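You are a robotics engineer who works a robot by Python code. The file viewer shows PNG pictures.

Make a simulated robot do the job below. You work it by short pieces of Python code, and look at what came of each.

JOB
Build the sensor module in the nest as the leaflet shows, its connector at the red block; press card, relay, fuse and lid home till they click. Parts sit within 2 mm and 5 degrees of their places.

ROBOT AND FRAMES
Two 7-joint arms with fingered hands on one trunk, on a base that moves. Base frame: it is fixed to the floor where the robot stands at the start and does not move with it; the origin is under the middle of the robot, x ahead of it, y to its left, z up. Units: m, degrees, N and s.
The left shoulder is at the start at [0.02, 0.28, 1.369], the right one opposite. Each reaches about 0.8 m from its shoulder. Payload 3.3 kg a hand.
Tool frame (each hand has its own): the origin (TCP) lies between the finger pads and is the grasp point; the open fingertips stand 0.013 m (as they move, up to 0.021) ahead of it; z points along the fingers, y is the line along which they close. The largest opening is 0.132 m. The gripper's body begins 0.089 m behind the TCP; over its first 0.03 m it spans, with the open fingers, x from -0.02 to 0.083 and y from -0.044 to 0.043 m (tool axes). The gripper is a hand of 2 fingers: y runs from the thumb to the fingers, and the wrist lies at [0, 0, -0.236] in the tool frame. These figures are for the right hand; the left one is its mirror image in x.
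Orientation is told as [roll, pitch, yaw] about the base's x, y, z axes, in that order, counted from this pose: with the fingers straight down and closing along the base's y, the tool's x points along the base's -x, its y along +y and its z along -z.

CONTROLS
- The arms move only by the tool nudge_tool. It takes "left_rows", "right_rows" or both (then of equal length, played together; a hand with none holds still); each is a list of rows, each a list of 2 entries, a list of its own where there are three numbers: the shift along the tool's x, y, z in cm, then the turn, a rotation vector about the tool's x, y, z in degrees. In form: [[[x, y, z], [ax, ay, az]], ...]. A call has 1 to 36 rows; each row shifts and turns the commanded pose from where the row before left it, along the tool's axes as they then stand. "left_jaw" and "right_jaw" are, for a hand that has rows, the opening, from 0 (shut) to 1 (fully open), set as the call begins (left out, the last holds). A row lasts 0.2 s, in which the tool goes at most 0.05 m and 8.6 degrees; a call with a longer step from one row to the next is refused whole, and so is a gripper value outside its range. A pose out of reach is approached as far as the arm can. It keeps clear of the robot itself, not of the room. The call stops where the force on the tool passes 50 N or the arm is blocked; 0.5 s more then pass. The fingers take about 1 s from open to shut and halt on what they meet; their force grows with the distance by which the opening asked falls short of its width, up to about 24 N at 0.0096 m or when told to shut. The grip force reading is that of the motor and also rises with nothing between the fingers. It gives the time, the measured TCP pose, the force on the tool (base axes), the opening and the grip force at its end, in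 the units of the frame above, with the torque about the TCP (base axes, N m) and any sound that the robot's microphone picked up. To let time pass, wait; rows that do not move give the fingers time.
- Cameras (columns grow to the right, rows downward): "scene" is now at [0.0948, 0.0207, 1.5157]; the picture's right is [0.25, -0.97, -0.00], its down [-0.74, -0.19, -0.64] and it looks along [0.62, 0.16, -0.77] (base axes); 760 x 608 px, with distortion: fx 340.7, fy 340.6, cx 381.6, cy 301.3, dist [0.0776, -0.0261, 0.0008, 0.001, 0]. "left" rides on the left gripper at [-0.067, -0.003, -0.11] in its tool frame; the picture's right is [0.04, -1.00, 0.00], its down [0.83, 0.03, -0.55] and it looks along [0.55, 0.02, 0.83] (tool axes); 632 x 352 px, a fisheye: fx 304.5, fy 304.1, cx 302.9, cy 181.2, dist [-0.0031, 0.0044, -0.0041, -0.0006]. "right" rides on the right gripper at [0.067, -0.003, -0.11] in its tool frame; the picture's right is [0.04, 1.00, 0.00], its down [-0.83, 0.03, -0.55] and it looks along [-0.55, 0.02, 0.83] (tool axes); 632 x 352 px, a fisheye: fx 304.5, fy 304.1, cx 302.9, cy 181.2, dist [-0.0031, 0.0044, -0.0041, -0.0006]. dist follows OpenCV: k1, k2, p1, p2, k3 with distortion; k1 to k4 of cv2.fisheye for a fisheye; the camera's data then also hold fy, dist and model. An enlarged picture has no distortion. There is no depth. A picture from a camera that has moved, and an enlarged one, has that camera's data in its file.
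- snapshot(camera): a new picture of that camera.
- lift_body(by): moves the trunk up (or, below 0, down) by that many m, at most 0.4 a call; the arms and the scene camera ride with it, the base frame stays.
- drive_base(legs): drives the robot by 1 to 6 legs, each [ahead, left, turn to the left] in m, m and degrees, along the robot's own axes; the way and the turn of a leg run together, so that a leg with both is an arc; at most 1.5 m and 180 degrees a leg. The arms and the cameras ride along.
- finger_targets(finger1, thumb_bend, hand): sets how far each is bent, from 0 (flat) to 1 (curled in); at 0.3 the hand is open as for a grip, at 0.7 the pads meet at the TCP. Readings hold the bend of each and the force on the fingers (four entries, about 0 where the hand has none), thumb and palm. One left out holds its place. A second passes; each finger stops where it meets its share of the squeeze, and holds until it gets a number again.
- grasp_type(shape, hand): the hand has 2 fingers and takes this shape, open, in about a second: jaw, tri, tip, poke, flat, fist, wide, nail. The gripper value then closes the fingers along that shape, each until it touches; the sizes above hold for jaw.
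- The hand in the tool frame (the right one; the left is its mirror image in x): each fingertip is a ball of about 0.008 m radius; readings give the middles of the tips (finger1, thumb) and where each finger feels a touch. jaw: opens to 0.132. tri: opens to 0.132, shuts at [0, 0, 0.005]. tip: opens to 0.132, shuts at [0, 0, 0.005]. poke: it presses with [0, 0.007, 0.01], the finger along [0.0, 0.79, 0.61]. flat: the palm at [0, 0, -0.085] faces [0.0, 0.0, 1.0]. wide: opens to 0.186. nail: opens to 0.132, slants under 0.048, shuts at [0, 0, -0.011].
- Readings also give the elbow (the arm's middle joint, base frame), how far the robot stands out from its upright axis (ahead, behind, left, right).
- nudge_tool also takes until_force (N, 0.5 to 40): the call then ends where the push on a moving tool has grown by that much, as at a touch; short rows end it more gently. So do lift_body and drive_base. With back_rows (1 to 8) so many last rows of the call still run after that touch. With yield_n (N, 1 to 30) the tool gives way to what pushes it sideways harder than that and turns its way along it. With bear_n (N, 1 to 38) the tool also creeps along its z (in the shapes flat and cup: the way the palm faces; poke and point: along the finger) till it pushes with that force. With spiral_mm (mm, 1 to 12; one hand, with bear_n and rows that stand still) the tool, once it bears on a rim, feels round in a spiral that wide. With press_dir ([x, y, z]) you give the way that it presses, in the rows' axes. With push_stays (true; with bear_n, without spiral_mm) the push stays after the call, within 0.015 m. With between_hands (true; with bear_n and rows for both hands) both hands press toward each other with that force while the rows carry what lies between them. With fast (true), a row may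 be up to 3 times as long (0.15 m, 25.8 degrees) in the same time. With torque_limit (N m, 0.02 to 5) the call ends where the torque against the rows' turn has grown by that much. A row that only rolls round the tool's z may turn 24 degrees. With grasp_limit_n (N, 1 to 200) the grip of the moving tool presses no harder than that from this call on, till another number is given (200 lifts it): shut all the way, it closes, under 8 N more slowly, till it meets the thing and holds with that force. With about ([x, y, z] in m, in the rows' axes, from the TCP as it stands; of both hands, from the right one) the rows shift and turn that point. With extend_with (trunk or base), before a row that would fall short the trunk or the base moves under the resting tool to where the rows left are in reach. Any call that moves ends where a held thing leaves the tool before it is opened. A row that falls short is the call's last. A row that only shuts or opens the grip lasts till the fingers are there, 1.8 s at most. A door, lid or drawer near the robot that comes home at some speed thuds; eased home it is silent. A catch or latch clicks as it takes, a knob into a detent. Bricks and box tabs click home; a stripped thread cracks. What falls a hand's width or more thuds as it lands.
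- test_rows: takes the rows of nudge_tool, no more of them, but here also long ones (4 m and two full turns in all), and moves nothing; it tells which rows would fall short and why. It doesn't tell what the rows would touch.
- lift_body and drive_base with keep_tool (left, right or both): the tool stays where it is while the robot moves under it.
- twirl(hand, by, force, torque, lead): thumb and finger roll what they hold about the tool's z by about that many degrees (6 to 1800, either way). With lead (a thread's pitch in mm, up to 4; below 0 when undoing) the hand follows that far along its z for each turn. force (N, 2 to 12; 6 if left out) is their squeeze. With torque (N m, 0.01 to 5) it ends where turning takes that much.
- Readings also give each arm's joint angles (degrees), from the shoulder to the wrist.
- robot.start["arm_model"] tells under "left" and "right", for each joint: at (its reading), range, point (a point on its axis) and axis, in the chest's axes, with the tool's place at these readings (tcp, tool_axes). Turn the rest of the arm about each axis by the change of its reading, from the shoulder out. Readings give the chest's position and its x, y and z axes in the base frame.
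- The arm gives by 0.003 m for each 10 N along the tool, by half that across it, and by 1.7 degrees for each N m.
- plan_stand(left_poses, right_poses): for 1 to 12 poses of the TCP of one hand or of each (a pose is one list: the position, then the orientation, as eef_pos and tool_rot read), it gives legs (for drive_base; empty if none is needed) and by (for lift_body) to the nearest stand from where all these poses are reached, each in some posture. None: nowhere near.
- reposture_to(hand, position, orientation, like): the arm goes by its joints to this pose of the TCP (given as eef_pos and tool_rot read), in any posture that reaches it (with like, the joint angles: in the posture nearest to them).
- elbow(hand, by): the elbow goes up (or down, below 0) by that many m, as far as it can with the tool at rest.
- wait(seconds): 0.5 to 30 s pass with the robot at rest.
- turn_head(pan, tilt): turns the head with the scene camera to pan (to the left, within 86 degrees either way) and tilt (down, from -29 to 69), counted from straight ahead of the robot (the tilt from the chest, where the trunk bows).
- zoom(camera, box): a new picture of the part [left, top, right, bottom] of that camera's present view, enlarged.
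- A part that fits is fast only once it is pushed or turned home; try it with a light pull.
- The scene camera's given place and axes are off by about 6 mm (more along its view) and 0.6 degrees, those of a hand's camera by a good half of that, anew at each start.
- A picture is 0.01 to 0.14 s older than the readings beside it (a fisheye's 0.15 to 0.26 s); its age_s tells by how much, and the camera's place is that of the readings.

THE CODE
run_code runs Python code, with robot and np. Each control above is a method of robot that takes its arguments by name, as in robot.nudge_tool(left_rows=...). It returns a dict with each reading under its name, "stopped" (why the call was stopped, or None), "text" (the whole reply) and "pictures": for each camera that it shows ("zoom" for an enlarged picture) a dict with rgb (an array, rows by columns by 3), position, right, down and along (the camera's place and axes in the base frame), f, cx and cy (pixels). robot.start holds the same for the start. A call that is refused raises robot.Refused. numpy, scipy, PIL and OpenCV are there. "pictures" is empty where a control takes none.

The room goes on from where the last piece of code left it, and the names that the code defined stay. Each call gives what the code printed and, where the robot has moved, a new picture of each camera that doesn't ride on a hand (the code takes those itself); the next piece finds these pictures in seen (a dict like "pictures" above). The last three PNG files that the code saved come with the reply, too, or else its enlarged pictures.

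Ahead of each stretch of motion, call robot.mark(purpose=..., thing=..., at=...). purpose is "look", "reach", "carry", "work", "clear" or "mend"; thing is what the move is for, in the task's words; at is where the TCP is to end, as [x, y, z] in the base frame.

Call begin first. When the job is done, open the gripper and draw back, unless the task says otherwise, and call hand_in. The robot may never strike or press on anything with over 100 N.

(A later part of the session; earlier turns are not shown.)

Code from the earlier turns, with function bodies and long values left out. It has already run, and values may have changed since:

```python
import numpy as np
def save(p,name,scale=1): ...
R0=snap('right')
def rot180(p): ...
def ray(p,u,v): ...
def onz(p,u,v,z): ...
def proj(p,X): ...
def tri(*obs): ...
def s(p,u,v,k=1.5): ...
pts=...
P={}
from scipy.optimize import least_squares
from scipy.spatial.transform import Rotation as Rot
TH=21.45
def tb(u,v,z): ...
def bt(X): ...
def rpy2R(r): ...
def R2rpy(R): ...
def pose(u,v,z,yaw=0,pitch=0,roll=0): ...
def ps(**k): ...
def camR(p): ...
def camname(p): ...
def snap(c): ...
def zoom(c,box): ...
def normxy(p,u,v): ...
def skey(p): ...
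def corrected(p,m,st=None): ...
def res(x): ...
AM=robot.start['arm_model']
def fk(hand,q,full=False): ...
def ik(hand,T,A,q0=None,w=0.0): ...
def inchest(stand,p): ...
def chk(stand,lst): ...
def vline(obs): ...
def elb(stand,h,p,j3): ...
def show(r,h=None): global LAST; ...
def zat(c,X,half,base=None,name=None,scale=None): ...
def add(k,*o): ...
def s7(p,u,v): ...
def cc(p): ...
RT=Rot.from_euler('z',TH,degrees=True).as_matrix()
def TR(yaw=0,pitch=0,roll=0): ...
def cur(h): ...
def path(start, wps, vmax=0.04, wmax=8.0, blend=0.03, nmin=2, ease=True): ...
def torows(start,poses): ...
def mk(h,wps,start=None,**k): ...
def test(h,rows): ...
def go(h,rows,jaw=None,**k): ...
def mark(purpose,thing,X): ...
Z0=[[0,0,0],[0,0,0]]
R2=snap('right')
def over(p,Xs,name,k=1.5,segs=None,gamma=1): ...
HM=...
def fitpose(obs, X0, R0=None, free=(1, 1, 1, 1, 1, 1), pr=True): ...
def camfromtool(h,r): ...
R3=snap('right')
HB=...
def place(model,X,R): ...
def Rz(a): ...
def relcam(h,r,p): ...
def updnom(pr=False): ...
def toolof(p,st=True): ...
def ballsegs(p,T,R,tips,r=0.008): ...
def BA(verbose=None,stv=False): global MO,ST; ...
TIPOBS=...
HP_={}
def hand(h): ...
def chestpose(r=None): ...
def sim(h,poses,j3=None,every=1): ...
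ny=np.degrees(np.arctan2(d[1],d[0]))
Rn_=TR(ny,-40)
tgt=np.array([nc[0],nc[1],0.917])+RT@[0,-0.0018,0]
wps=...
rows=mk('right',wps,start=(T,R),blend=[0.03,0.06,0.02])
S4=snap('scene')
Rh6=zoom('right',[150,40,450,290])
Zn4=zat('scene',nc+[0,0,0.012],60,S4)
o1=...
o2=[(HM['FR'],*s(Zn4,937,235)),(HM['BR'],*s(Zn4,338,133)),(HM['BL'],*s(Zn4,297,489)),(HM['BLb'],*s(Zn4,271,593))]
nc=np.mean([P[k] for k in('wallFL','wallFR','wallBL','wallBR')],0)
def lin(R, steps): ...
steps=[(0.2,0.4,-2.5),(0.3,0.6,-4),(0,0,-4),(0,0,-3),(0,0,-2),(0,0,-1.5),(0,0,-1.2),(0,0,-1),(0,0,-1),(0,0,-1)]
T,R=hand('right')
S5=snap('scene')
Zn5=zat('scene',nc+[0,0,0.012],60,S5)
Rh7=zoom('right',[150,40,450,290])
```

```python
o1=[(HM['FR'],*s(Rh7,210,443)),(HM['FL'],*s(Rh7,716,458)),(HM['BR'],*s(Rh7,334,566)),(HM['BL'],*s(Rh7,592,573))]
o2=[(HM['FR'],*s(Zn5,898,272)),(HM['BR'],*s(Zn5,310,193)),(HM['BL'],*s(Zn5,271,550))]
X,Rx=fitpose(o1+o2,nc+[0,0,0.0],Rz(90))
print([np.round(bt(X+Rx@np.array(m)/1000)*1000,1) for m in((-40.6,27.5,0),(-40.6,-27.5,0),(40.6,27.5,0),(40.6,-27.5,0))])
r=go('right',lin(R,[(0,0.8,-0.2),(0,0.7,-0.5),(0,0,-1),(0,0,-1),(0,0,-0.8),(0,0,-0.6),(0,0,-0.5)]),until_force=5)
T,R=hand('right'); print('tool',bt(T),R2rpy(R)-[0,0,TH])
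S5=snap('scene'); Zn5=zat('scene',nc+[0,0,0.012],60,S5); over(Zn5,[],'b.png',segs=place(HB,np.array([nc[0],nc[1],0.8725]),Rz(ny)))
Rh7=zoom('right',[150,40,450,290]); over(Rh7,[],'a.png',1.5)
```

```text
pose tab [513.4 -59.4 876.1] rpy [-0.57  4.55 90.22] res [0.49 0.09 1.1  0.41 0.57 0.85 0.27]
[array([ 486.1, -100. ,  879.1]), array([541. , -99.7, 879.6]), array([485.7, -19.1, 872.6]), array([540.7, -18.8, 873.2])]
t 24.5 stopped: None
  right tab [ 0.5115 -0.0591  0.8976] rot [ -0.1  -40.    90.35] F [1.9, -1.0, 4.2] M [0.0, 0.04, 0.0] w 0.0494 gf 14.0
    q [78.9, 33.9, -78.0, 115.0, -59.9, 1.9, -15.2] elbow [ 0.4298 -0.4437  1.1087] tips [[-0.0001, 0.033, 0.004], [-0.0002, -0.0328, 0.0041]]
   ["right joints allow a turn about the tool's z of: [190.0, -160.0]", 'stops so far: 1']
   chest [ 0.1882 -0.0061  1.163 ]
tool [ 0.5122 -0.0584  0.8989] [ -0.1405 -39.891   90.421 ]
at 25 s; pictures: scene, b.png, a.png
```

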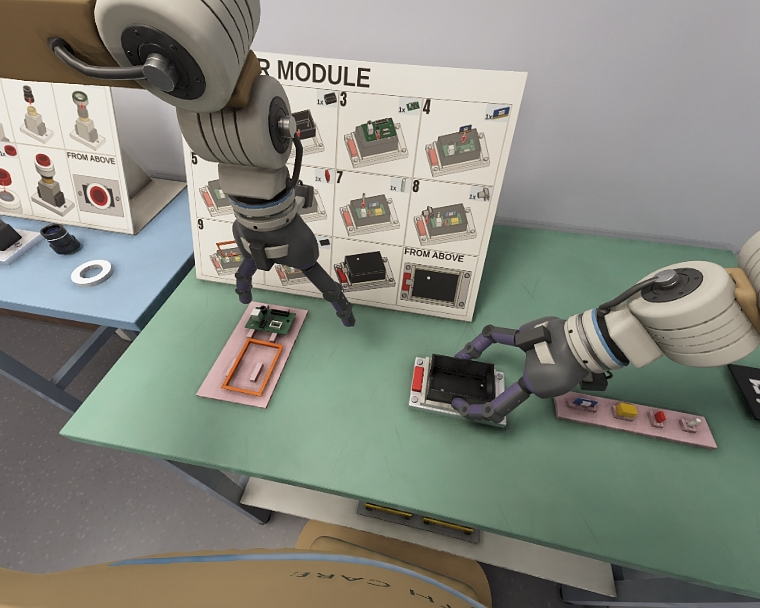

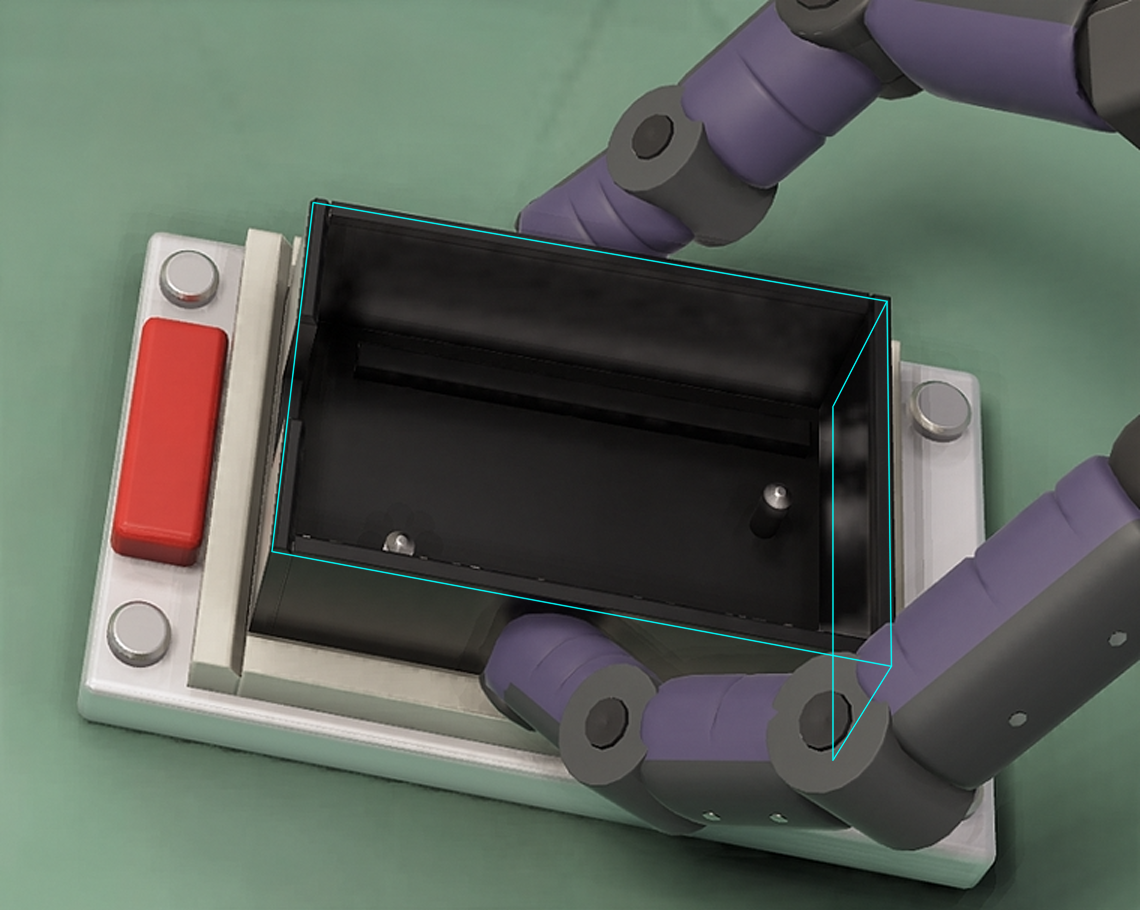

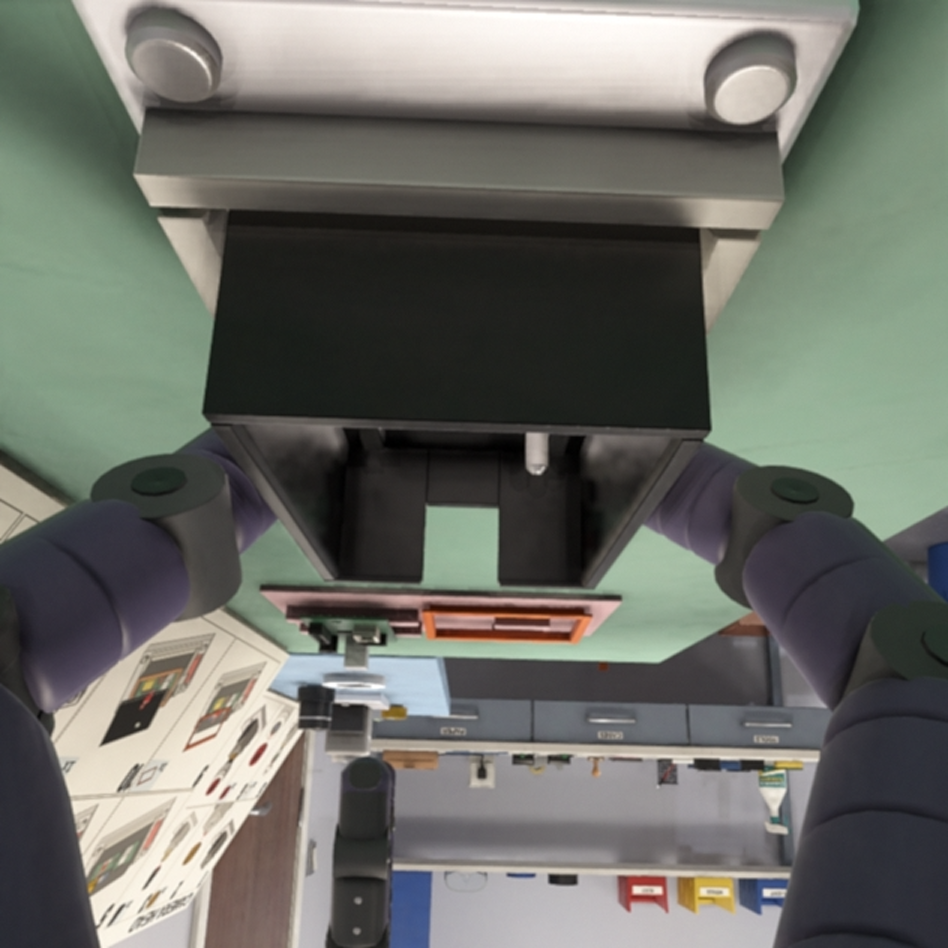

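```python
def intool(p,u,v,T,R,x):
    o,d=ray(cc(p),u,v); o=R.T@(o-T); d=R.T@d; return np.round((o+d*(x-o[0])/d[0])*1000,1)
print('w=.05',LAST['right_fingertips'],LAST['right_bend'])
for x in(0.009,0.011,0.013):
    print(x,'hand: DIP th',intool(*s(Rh7,157,481),T,R,x),'DIP f',intool(*s(Rh7,795,489),T,R,x),'| scene DIP f',intool(*s(Zn5,607,723),T,R,-x),'PIP f',intool(*s(Zn5,826,722),T,R,-x),'DIP th',intool(*s(Zn5,653,136),T,R,-x))
for nm,p,uv in (('.084',R3 if 0 else R2,[(306,328),(190,430),(889,344),(962,456)]),('.132',R0,[(236,328),(213,426),(934,350),(958,454)])):
    T_,R_=toolof(p); print(nm,[intool(*s(p,u,v,2),T_,R_,0.011)[1:].tolist() for u,v in uv])
Rfull=zoom('right',[20,100,600,351]); save(HP_['right'],'a.png',2)
Zfg=zoom('scene',[440,310,590,430]); save(Zfg,'b.png',1.5)
```

```text
w=.05 [[-0.0001, 0.033, 0.004], [-0.0002, -0.0328, 0.0041]] [0.55, 0.55]
0.009 hand: DIP th [  9.  -39.8 -16.6] DIP f [  9.   46.  -13.3] | scene DIP f [ -9.   46.7 -13.3] PIP f [ -9.   53.  -46.2] DIP th [ -9.  -40.2 -16.7]
0.011 hand: DIP th [ 11.  -38.3 -19.9] DIP f [ 11.   44.4 -16.8] | scene DIP f [-11.   47.9 -15. ] PIP f [-11.   54.1 -47.6] DIP th [-11.  -38.4 -18.4]
0.013 hand: DIP th [ 13.  -36.8 -23.3] DIP f [ 13.   42.8 -20.3] | scene DIP f [-13.   49.1 -16.7] PIP f [-13.   55.3 -49.1] DIP th [-13.  -36.7 -20.1]
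.084 [[-51.4, -20.8], [-59.3, -51.0], [55.8, -20.0], [55.9, -51.2]]
.132 [[-67.2, -21.1], [-55.5, -49.6], [65.3, -21.4], [55.4, -50.7]]
at 25 s; pictures: a.png, b.png
```

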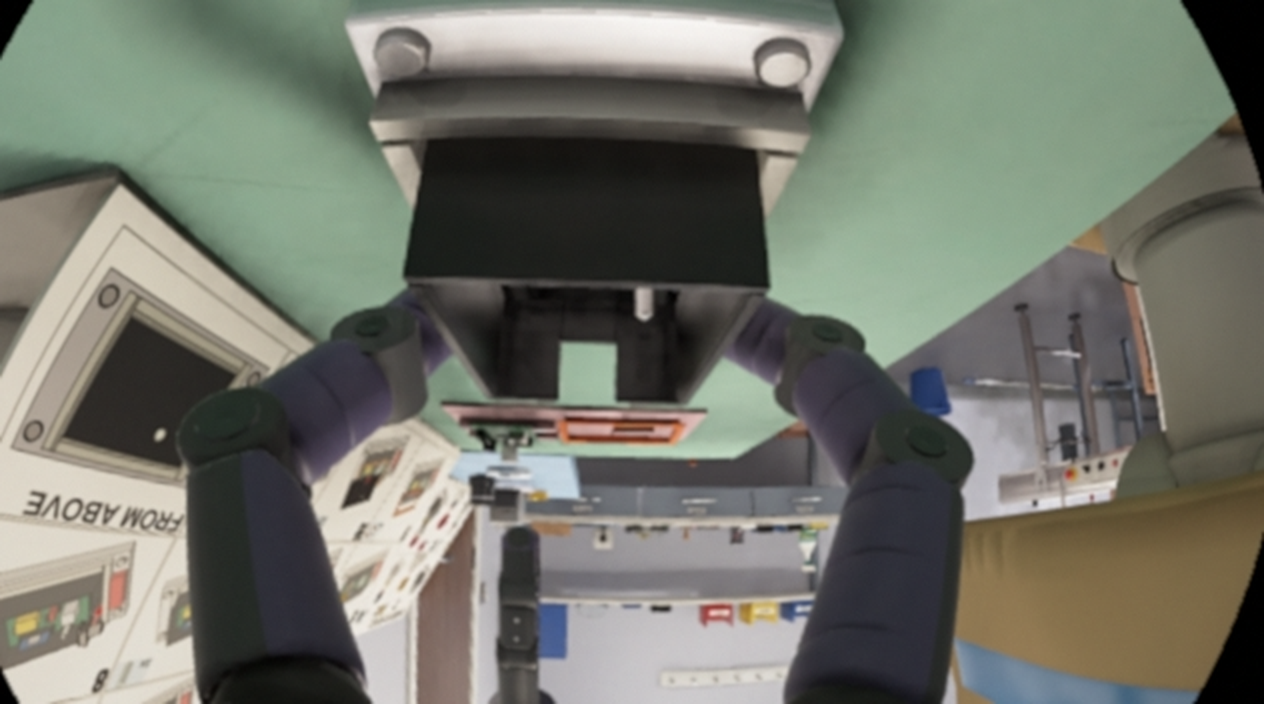

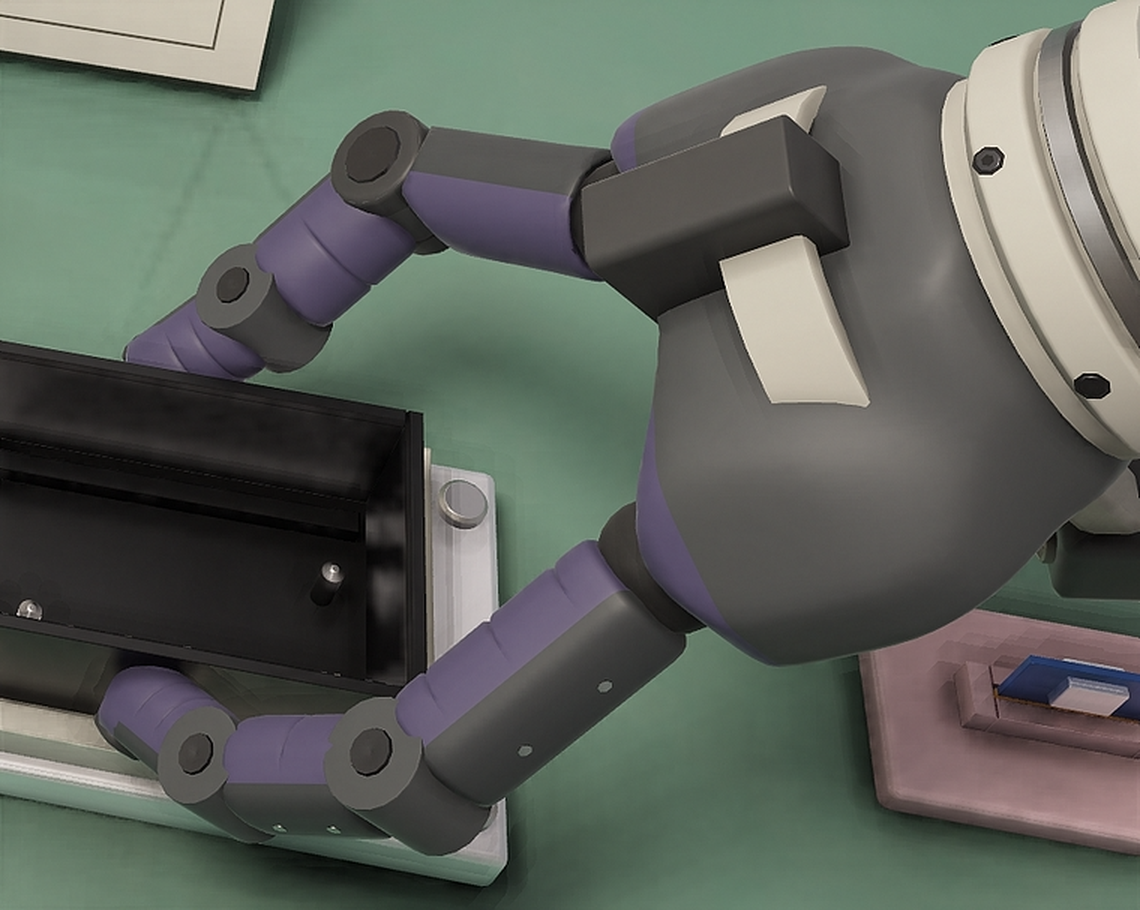

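```python
def post(h,p,R_,j3s=(-95,-105,-115,-125,-135),j7=None):
    c,A=chestpose(); lo,hi=np.array(AM[h]['range']).T; T_,A_=A.T@(p-c),A.T@R_
    yaw=(R2rpy(R_)[2]-TH+90)%360-90
    for j3 in j3s:
        q0=np.array(AM[h]['at']); q0[6]+=yaw*(1 if h=='left' else -1)
        def f(q):
            t,a=fk(h,q); return np.concatenate([(t-T_)*1000,Rot.from_matrix(a@A_.T).as_rotvec()*200,[(q[2]-j3)*0.05]])
        so=least_squares(f,np.clip(q0,lo+.5,hi-.5),bounds=(lo,hi),max_nfev=80); q=so.x
        print('  ',np.round(q),'err',round(np.linalg.norm(so.fun[:6]),1),'elbow',np.round(bt(c+A@fk(h,q,True)[2][3]),3))
def tilt(R_,axis,deg): return Rot.from_rotvec(RT@np.array(axis,float)*np.radians(deg)).as_matrix()@R_
# wrist toward the right = turn about +u
for a in(0,10,15):
    Rq=tilt(TR(180),[1,0,0],a); print('left nest roll',a,RT.T@Rq[:,2]); post('left',tb(0.512,-0.039,0.90),Rq)
print('left pcb'); post('left',tb(0.566,0.259,0.895),tilt(TR(180),[1,0,0],10))
print('left gasket nest'); post('left',tb(0.513,-0.057,0.91),TR(180))
print('right park'); post('right',tb(0.50,-0.27,0.95),TR(0))
print('right pipe'); post('right',tb(0.524,-0.34,0.89),TR(0))
print('right nest'); post('right',tb(0.527,-0.042,0.91),TR(0))
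```

```text
left nest roll 0 [ 0.  0. -1.]
   [104. -14. -96.  79. -84.  13.  96.] err 0.0 elbow [0.483 0.162 1.219]
   [ 111.  -14. -105.   83.  -73.   21.  101.] err 0.0 elbow [0.475 0.16  1.247]
   [ 119.  -16. -115.   86.  -59.   28.  107.] err 0.0 elbow [0.461 0.154 1.277]
   [ 127.  -19. -125.   89.  -43.   33.  115.] err 0.0 elbow [0.441 0.143 1.302]
   [ 133.  -23. -134.   91.  -27.   36.  123.] err 0.0 elbow [0.42  0.129 1.319]
left nest roll 10 [ 0.      0.1736 -0.9848]
   [ 110.  -23. -105.   69.  -84.   23.   93.] err 8.3 elbow [0.458 0.12  1.234]
   [ 110.  -23. -105.   69.  -84.   23.   93.] err 8.3 elbow [0.458 0.12  1.234]
   [ 110.  -23. -105.   69.  -84.   23.   93.] err 8.3 elbow [0.458 0.12  1.234]
   [ 110.  -23. -105.   69.  -84.   23.   93.] err 8.3 elbow [0.458 0.12  1.234]
   [ 110.  -23. -105.   69.  -84.   23.   93.] err 8.3 elbow [0.458 0.12  1.234]
left nest roll 15 [-0.      0.2588 -0.9659]
   [ 110.  -23. -106.   71.  -84.   24.   94.] err 22.9 elbow [0.457 0.12  1.237]
   [ 110.  -23. -106.   71.  -84.   24.   94.] err 22.9 elbow [0.457 0.12  1.237]
   [ 110.  -23. -106.   71.  -84.   24.   94.] err 22.9 elbow [0.457 0.12  1.237]
   [ 110.  -23. -106.   71.  -84.   24.   94.] err 22.9 elbow [0.457 0.12  1.237]
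   [ 110.  -23. -106.   71.  -84.   24.   94.] err 22.9 elbow [0.457 0.12  1.237]
left pcb
   [ 112.   30. -112.  107.  -84.   11.   77.] err 0.0 elbow [0.478 0.382 1.243]
   [ 112.   30. -112.  107.  -84.   11.   77.] err 0.0 elbow [0.478 0.382 1.243]
   [ 114.   29. -115.  108.  -81.   12.   77.] err 0.0 elbow [0.476 0.379 1.251]
   [ 120.   27. -125.  109.  -72.   15.   79.] err 0.0 elbow [0.471 0.368 1.276]
   [ 126.   22. -135.  110.  -62.   18.   82.] err 0.0 elbow [0.464 0.352 1.301]
left gasket nest
   [106. -18. -96.  73. -84.  16.  94.] err 0.0 elbow [0.473 0.143 1.226]
   [ 113.  -18. -105.   77.  -73.   24.   99.] err 0.0 elbow [0.465 0.142 1.251]
   [ 120.  -19. -115.   81.  -59.   31.  106.] err 0.0 elbow [0.451 0.138 1.279]
   [ 128.  -22. -125.   84.  -42.   37.  115.] err 0.0 elbow [0.432 0.129 1.303]
   [ 130.  -23. -127.   85.  -38.   38.  118.] err 0.0 elbow [0.427 0.126 1.308]
right park
   [ 117.   37. -101.  120.  -84.   19.   79.] err 0.0 elbow [ 0.407 -0.453  1.263]
   [ 120.   37. -105.  120.  -80.   20.   79.] err 0.0 elbow [ 0.403 -0.451  1.274]
   [ 127.   35. -115.  121.  -72.   22.   81.] err 0.0 elbow [ 0.394 -0.443  1.298]
   [ 133.   32. -125.  122.  -63.   24.   82.] err 0.0 elbow [ 0.385 -0.431  1.323]
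   [ 140.   27. -135.  122.  -52.   25.   84.] err 0.0 elbow [ 0.376 -0.414  1.347]
right pipe
   [ 107.   47. -103.  111.  -84.    8.   61.] err 0.0 elbow [ 0.391 -0.491  1.213]
   [ 108.   46. -105.  111.  -83.    9.   61.] err 0.0 elbow [ 0.391 -0.491  1.216]
   [ 114.   45. -115.  112.  -76.   11.   62.] err 0.0 elbow [ 0.389 -0.486  1.237]
   [ 121.   42. -125.  113.  -68.   13.   64.] err 0.0 elbow [ 0.387 -0.478  1.259]
   [ 126.   39. -135.  114.  -60.   16.   65.] err 0.0 elbow [ 0.386 -0.466  1.282]
right nest
   [106.  -8. -96.  83. -84.  14.  87.] err 0.0 elbow [ 0.468 -0.237  1.228]
   [ 112.   -8. -105.   86.  -73.   21.   92.] err 0.0 elbow [ 0.46  -0.234  1.255]
   [ 120.  -10. -115.   89.  -60.   27.   97.] err 0.0 elbow [ 0.447 -0.226  1.284]
   [ 127.  -13. -125.   92.  -45.   32.  104.] err 0.0 elbow [ 0.43  -0.212  1.309]
   [ 134.  -18. -135.   94.  -28.   36.  112.] err 0.0 elbow [ 0.409 -0.192  1.329]
at 25 s; pictures: none, as the robot has not moved
```

```python
def pad(a,b):
    n=max(len(a),len(b)); return a+[Z0]*(n-len(a)),b+[Z0]*(n-len(b))
def both(lrows,rrows,lj=None,rj=None,**k):
    lrows,rrows=pad(lrows,rrows); a=dict(left_rows=lrows,right_rows=rrows)
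    if lj is not None: a['left_jaw']=float(lj)
    if rj is not None: a['right_jaw']=float(rj)
    r=robot.nudge_tool(**a,**k); show(r); return r
Tr,Rr=T,R
Tl,Rl_=hand('left'); updnom()
blk=np.mean([P[k] for k in('blk FL','blk FR','blk BL','blk BR')],0); d=bt(P['pcb FL']+P['pcb BL']-P['pcb FR']-P['pcb BR']); py=np.degrees(np.arctan2(d[1],d[0]))-90; print('block',bt(blk),py)
hov=blk+[0,0,0.024]
lrows=mk('left',[((Tl+hov)/2+[0,0,0.006],TR(88)),(hov,TR(180+py))],start=(Tl,Rl_),blend=0.03,wmax=8.3)
park=tb(0.50,-0.255,0.945)
rrows=[Z0,Z0]+mk('right',[(Tr+[0,0,0.042]+RT@[0,-0.01,0],Rr),(park,TR(0))],start=(Tr,Rr),blend=0.025,wmax=6)
print(len(lrows),len(rrows))
a,b=pad(lrows,rrows); print(robot.test_rows(left_rows=a,right_rows=b)['text'])
sim('right',path((Tr,Rr),[(Tr+[0,0,0.042]+RT@[0,-0.01,0],Rr),(park,TR(0))],blend=0.025,wmax=6),every=4)
```

```text
block [0.5665 0.2592 0.8925] 0.001955409754245352
30 26
every row is in reach
left fingertips at the last pose, as now bent (base frame): [[0.458, 0.38, 0.913], [0.403, 0.519, 0.913]]
right fingertips at the last pose, as now bent (base frame): [[0.547, -0.025, 0.938], [0.572, -0.086, 0.939]]
0 [ 0.512 -0.059  0.902] [ 79.  33. -78. 114. -60.   3. -16.] err 0.0 elbow [ 0.433 -0.438  1.112]
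4 [ 0.511 -0.082  0.94 ] [ 85.  37. -75. 119. -65.   6.  -3.] err 0.0 elbow [ 0.428 -0.452  1.14 ]
8 [ 0.509 -0.124  0.942] [ 90.  38. -75. 126. -73.   3.  23.] err 0.0 elbow [ 0.423 -0.46   1.163]
12 [ 0.506 -0.166  0.943] [ 96.  38. -76. 128. -82.   5.  48.] err 0.0 elbow [ 0.424 -0.457  1.186]
16 [ 0.503 -0.209  0.944] [105.  37. -86. 126. -84.  10.  67.] err 0.0 elbow [ 0.421 -0.452  1.224]
20 [ 0.501 -0.246  0.945] [113.  35. -97. 121. -84.  17.  79.] err 0.0 elbow [ 0.417 -0.444  1.253]
23 [ 0.5   -0.255  0.945] [115.  34. -99. 120. -84.  18.  82.] err 0.0 elbow [ 0.416 -0.442  1.259]
at 25 s; pictures: scene
```

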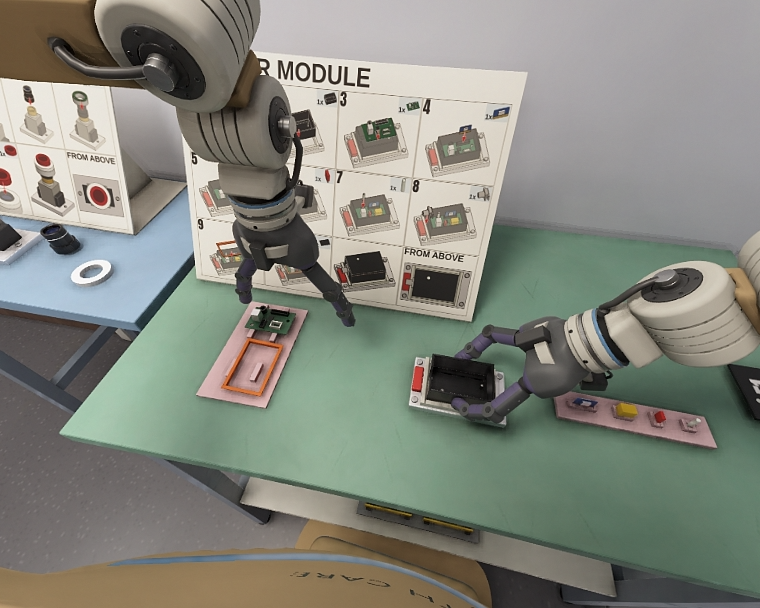

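```python
mark('reach','board',blk)
r=both(lrows,rrows,lj=0.17,rj=0.56)
Tl,Rl_=hand('left'); Tr,Rr=hand('right'); print('L',bt(Tl),R2rpy(Rl_)-[0,0,TH],'aim',bt(hov)); print('R',bt(Tr),R2rpy(Rr)-[0,0,TH])
S6=snap('scene'); L6=HP_['left']; R6=HP_['right']
PP=[P[k] for k in P if k.startswith(('pcb','blk','sock','slot','fh','ring','gas','mat'))]
Lb6=zat('left',tb(0.567,0.245,0.885),120,L6); over(Lb6,PP,'a.png',1.8,segs=ballsegs(Lb6,Tl,Rl_,LAST['left_fingertips']))
Zb6=zat('scene',tb(0.567,0.25,0.90),50,S6); over(Zb6,PP,'b.png',segs=ballsegs(Zb6,Tl,Rl_,LAST['left_fingertips']))
Zn6=zat('scene',nc+[0,0,0.008],58,S6); over(Zn6,[],'c.png',gamma=0.6)
```

```text
t 32.5 stopped: None
  left tab [0.5663 0.2612 0.9188] rot [   0.2     0.   -180.05] F [0.7, 0.4, -0.2] M [-0.03, -0.01, 0.0] w 0.0227 gf 0.0
    q [121.1, 39.3, -117.7, 112.8, -73.4, 17.0, 73.9] elbow [0.4429 0.4268 1.269 ] tips [[0.0005, 0.0196, 0.0052], [0.0003, -0.019, 0.0039]]
  right tab [ 0.4988 -0.2554  0.9431] rot [-0.1   0.3   0.25] F [-0.1, -0.3, 0.1] M [0.02, 0.01, 0.01] w 0.0732 gf 0.0
    q [125.8, 32.6, -113.7, 122.6, -71.1, 21.3, 84.3] elbow [ 0.4035 -0.4334  1.2999] tips [[-0.0001, 0.0456, 0.0052], [0.0001, -0.0464, 0.0045]]
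   ["left joints allow a turn about the tool's z of: [250.0, -100.0]", "right joints allow a turn about the tool's z of: [90.0, -260.0]", 'stops so far: 1']
   chest [ 0.1881 -0.0057  1.1624]
L [0.5653 0.2584 0.9176] [   0.2376    0.0871 -180.046 ] aim [0.5665 0.2592 0.9165]
R [ 0.5008 -0.2544  0.945 ] [0.0338 0.1655 0.2099]
at 32 s; pictures: scene, a.png, b.png, c.png
```

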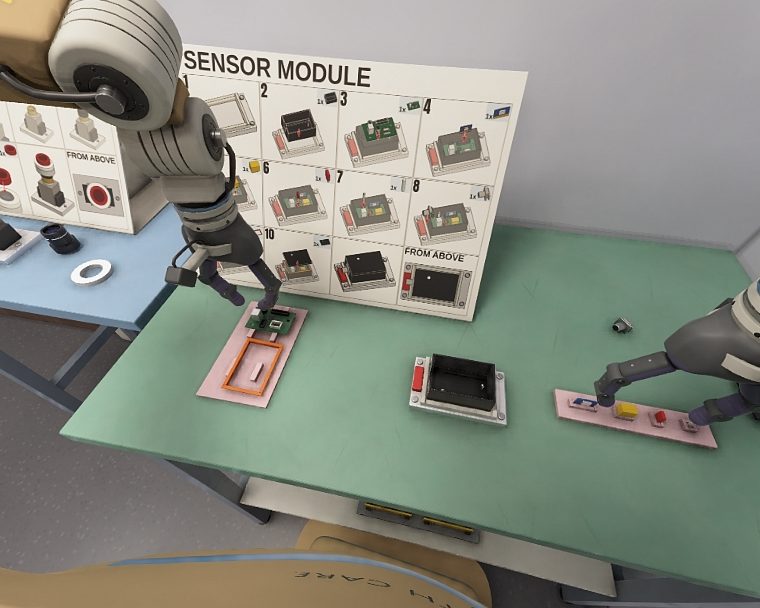

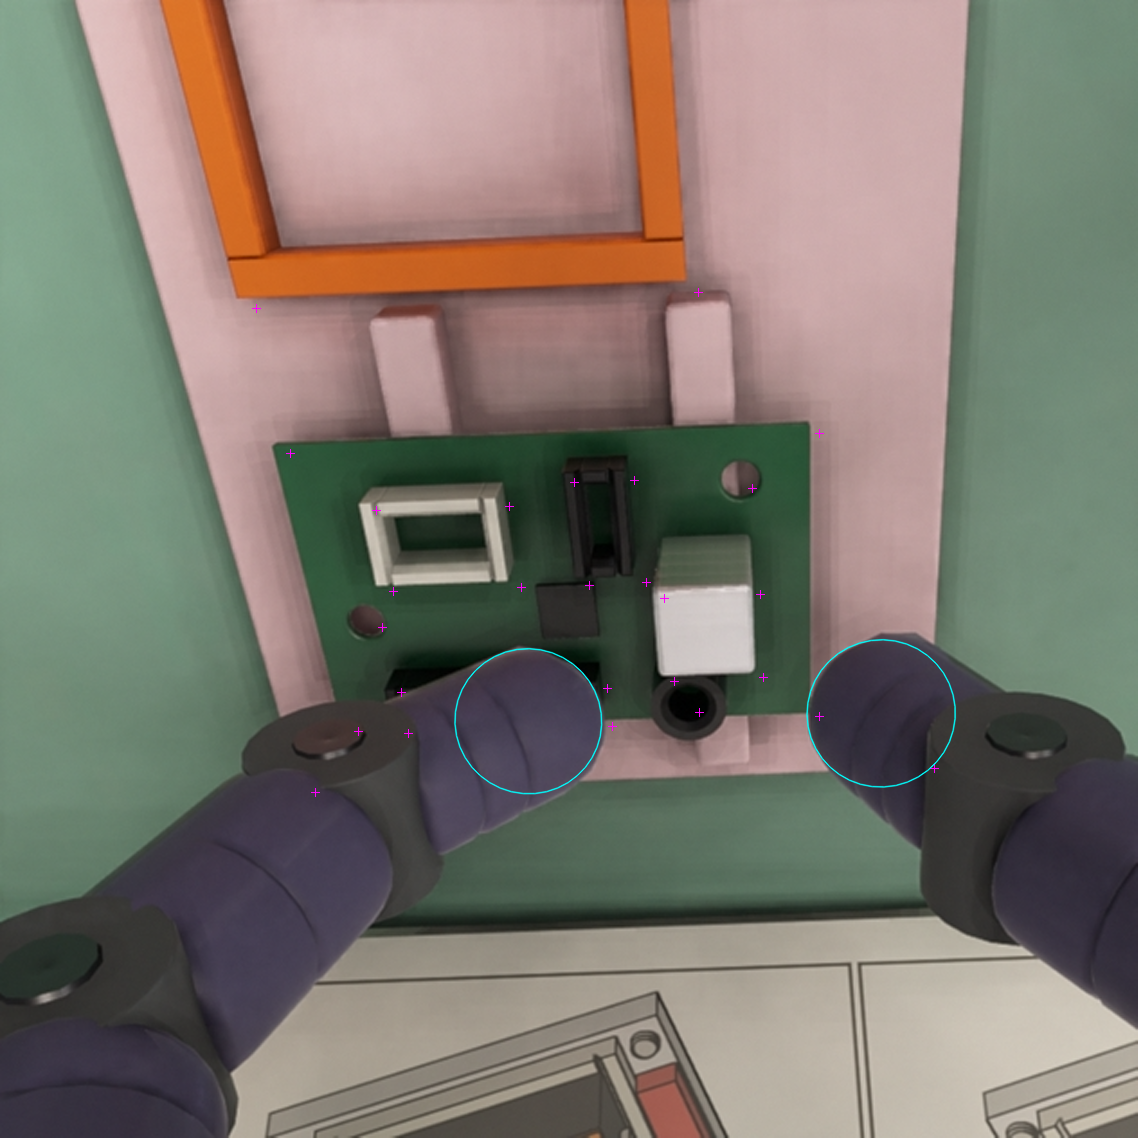

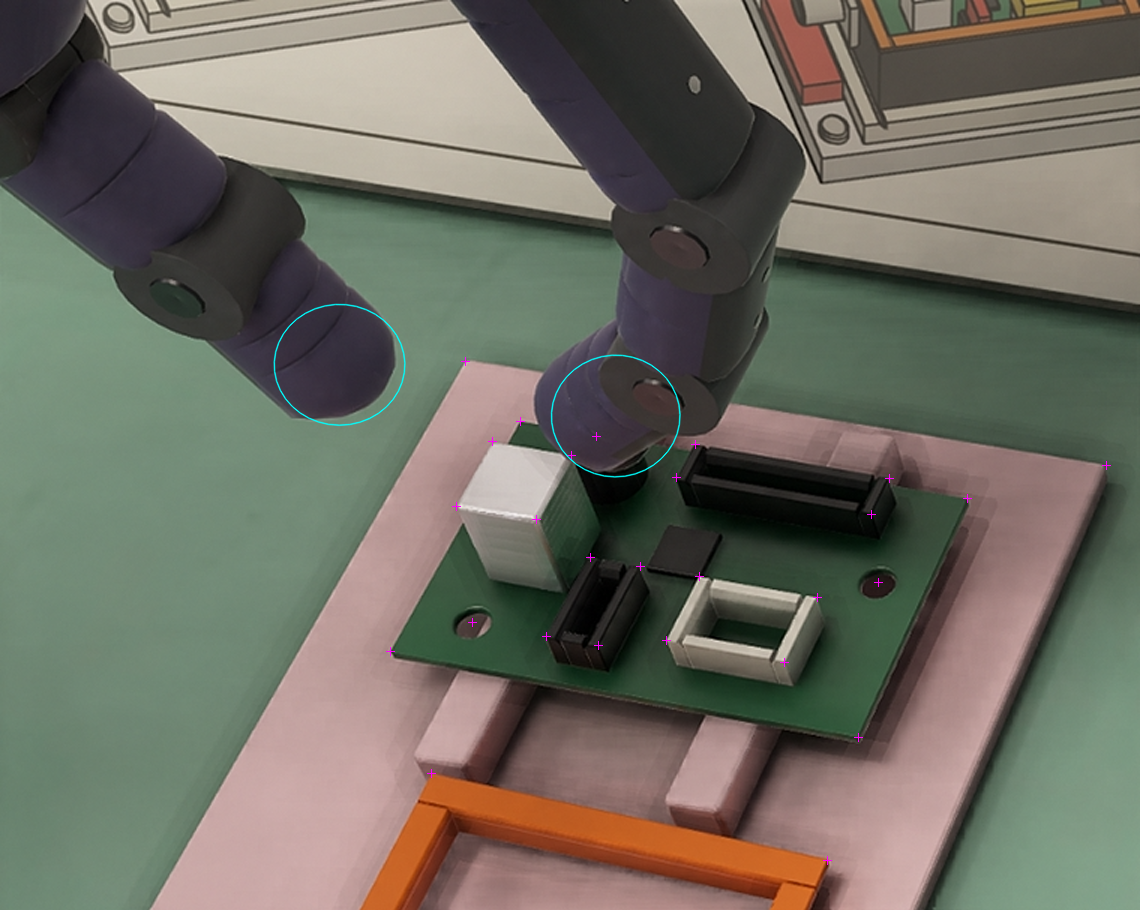

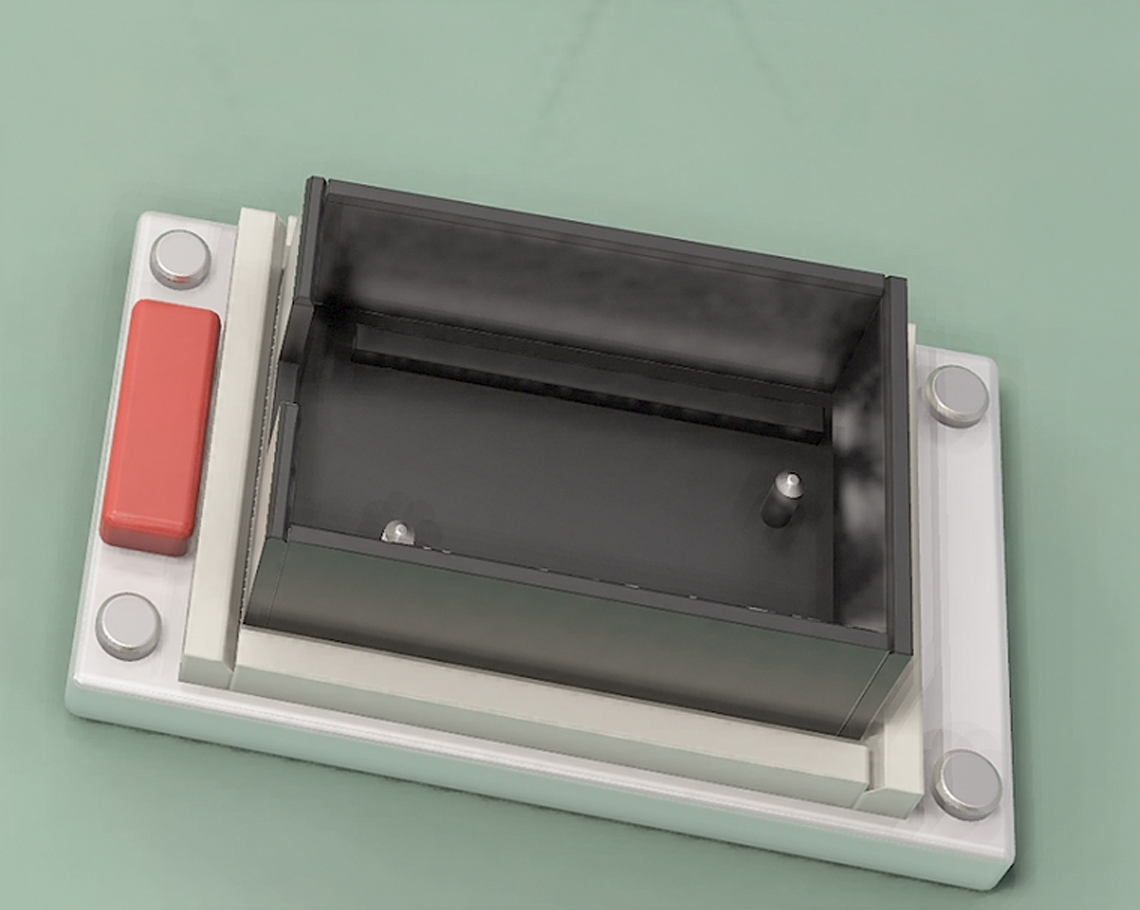

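```python
def s8(p,u,v): return s(p,u,v,1.8)
add('pcb FR',s8(Lb6,273,445),s(Zb6,861,738)); add('pcb FL',s8(Lb6,810,424),s(Zb6,392,652)); add('pcb h1',s8(Lb6,741,480),s(Zb6,474,622)); add('pcb h2',s8(Lb6,367,621),s(Zb6,878,583)); add('pcb BR',s(Zb6,968,499))
add('gas BR',s8(Lb6,238,298),s(Zb6,828,859)); add('gas BL',s8(Lb6,686,280),s(Zb6,431,774)); add('ring',s8(Lb6,689,707))
add('sock FR',s8(Lb6,360,503)); add('sock FL',s8(Lb6,499,498)); add('sock BR',s8(Lb6,376,586)); add('sock BL',s8(Lb6,510,581))
add('blk FR',s8(Lb6,653,590)); add('blk FL',s8(Lb6,753,587)); add('blk BR',s8(Lb6,660,676)); add('blk BL',s8(Lb6,755,673))
add('fh FR',s8(Lb6,562,473)); add('fh FL',s8(Lb6,625,471)); add('fh BR',s8(Lb6,578,578)); add('fh BL',s8(Lb6,635,575))
add('screwBL',s(Zn6,180,253)); add('screwFL',s(Zn6,129,622)); add('screwBR',s(Zn6,960,391)); add('screwFR',s(Zn6,970,779)); add('wallBL',s(Zn6,242,208)); add('wallFL',s(Zn6,184,654)); add('wallFR',s(Zn6,923,794))
TIPOBS+=[('left',LAST['left_fingertips'][0],*s8(Lb6,531,720)),('left',LAST['left_fingertips'][1],*s8(Lb6,883,711))]
BA(['pcb','blk','ring','sock','slot','fh'],True)
SP=[P[k] for k in P if k.startswith(('strip','card','relay','fuse','pipe'))]
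Rs6a=zat('right',tb(0.524,-0.24,0.875),75,R6); over(Rs6a,SP,'a.png',1.8)
Rs6b=zat('right',tb(0.524,-0.322,0.875),55,R6); over(Rs6b,SP,'b.png',1.8)
Rn6=zat('right',nc+[0,0,0.008],60,R6); over(Rn6,[P[k] for k in P if k.startswith(('screw','wall'))],'c.png',1.8,gamma=0.7)
```

```text
cost 123.2 n 386
scene [ 3.2 -1.   0.1 -1.   5.1 -8.3] +- [0.7 0.8 0.6 1.3 1.2 1. ]
right [ 4.2  2.2  2.4  0.3 -0.8  3. ] +- [0.3 0.3 0.4 1.3 1.3 1.1]
left [ 1.2  0.5  0.6  1.5  3.5 -0.2] +- [0.3 0.3 0.4 1.7 1.7 1.3]
  st scene [ 0.096 -0.015  1.516] [ 0.3  0.3 -0.2 -0.1  0.1 -0.3]
  st right [ 0.219 -0.274  1.208] [-0.1 -0.3  0.  -0.6 -0.1 -0.2]
  st scene [0.273 0.01  1.516] [ 0.1 -0.2 -0.3 -0.5 -0.2  0.2]
  st right [ 0.47  -0.198  1.208] [ 0.2  0.2 -0.4  0.5 -0.  -0.5]
  st scene [0.283 0.009 1.312] [-0.2 -0.2  0.3  0.1  0.1  0. ]
  st left [0.467 0.029 1.266] [ 0.1 -0.1  0.  -0.2 -0.4 -0.1]
  st left [0.612 0.168 1.265] [ 0.   0.1 -0.2  0.1 -0.3  0.1]
  st left [0.612 0.168 1.06 ] [-0.5  0.1  0.6  0.3  0.9 -0.1]
  st left [0.498 0.262 1.028] [ 0.2  0.6 -0.5  0.7  0.   0.3]
  st scene [0.282 0.009 1.31 ] [-0.2 -0.1  0.3  0.1  0.1 -0.2]
  st scene [0.282 0.009 1.31 ] [ 0.1  0.1 -0.1 -0.1  0.   0.1]
  st right [ 0.517 -0.182  0.959] [ 0.  -0.4  0.5  0.1 -0.1  0.1]
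  st scene [0.283 0.009 1.311] [ 0.   0.1  0.   0.4 -0.1  0.1]
  st right [ 0.684 -0.191  0.965] [-0.  -0.1 -0.  -0.2  0.2  0.2]
tips res [[0.37, -0.02], [-0.05, -0.12], [-0.1, -0.27], [0.59, -0.22], [-0.39, -0.05], [-0.27, 0.05]]
pcb FL     [546.  272.4 876.1] [0.3 0.3 0.5] [0.1 0.1 0.2 0.2 0.  0.1 0.  0.1]
pcb FR     [546.  204.9 875.8] [0.3 0.3 0.5] [0.3 0.2 0.1 0.2 0.  0.2 0.1 0.2]
pcb BR     [587.5 205.1 875.9] [0.3 0.3 0.5] [0.1 0.2 0.1 0.  0.1 0.2 0.1]
pcb BL     [587.5 272.6 876. ] [0.3 0.4 0.5] [0.1 0.1 0.1 0.  0.1 0.2]
pcb h1     [552.9 263.7 876.1] [0.3 0.3 0.5] [0.  0.1 0.1 0.3 0.  0.1 0.1]
pcb h2     [570.8 211.9 876.1] [0.3 0.3 0.5] [0.  0.3 0.2 0.1 0.1 0.  0.2 0.1]
ring       [580.9 255.7 884.9] [0.3 0.3 0.5] [0.1 0.2 0.1 0.1 0.1 0.1 0.1]
blk BL     [571.5 264.5 892.9] [0.3 0.3 0.5] [0.2 0.4 0.1 0.2 0.  0.2 0.2]
blk BR     [571.8 252.9 892.7] [0.3 0.3 0.5] [0.3 0.3 0.3 0.1 0.  0.1 0.3]
blk FR     [560.  252.6 893.1] [0.3 0.3 0.5] [0.5 0.3 0.3 0.1 0.1 0.1 0.1]
blk FL     [560.1 264.4 892.8] [0.3 0.3 0.5] [0.  0.4 0.1 0.2 0.1 0.1 0.2]
sock BL    [562.9 233.3 882.1] [0.3 0.3 0.5] [0.1 0.1 0.1 0.1 0.1 0.1 0.1]
sock BR    [562.9 216.2 882. ] [0.3 0.3 0.5] [0.3 0.1 0.1 0.1 0.1 0.2 0.3]
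sock FR    [551.7 216.3 882.1] [0.3 0.3 0.5] [0.3 0.1 0.2 0.1 0.1 0.2 0.1]
sock FL    [551.9 233.4 882.1] [0.3 0.3 0.5] [0.1 0.3 0.2 0.  0.1 0.1 0.2]
slot BL    [584.5 243.2 882. ] [0.3 0.3 0.5] [0.1 0.2 0.2 0.2 0.1 0.1]
slot BR    [584.5 214.4 881.8] [0.3 0.3 0.5] [0.  0.4 0.2 0.4 0.1 0.1]
slot FL    [578.1 243.1 882.4] [0.3 0.3 0.5] [0.2 0.3 0.1 0.1 0.1 0.2]
slot FR    [578.1 214.5 881.7] [0.3 0.3 0.5] [0.5 0.2 0.1 0.1 0. ]
fh FL      [548.9 249.3 882.4] [0.3 0.3 0.5] [0.3 0.3 0.5 0.3 0.1 0.1 0.2]
fh BL      [563.1 249.5 881.5] [0.3 0.3 0.5] [0.1 0.2 0.2 0.1 0.1 0.1]
fh BR      [563.1 242.1 881.6] [0.3 0.3 0.5] [0.1 0.7 0.1 0.1 0.  0.1]
fh FR      [548.9 241.7 882.4] [0.3 0.3 0.5] [0.2 0.  0.4 0.  0.1 0.1]
at 32 s; pictures: a.png, b.png, c.png
```

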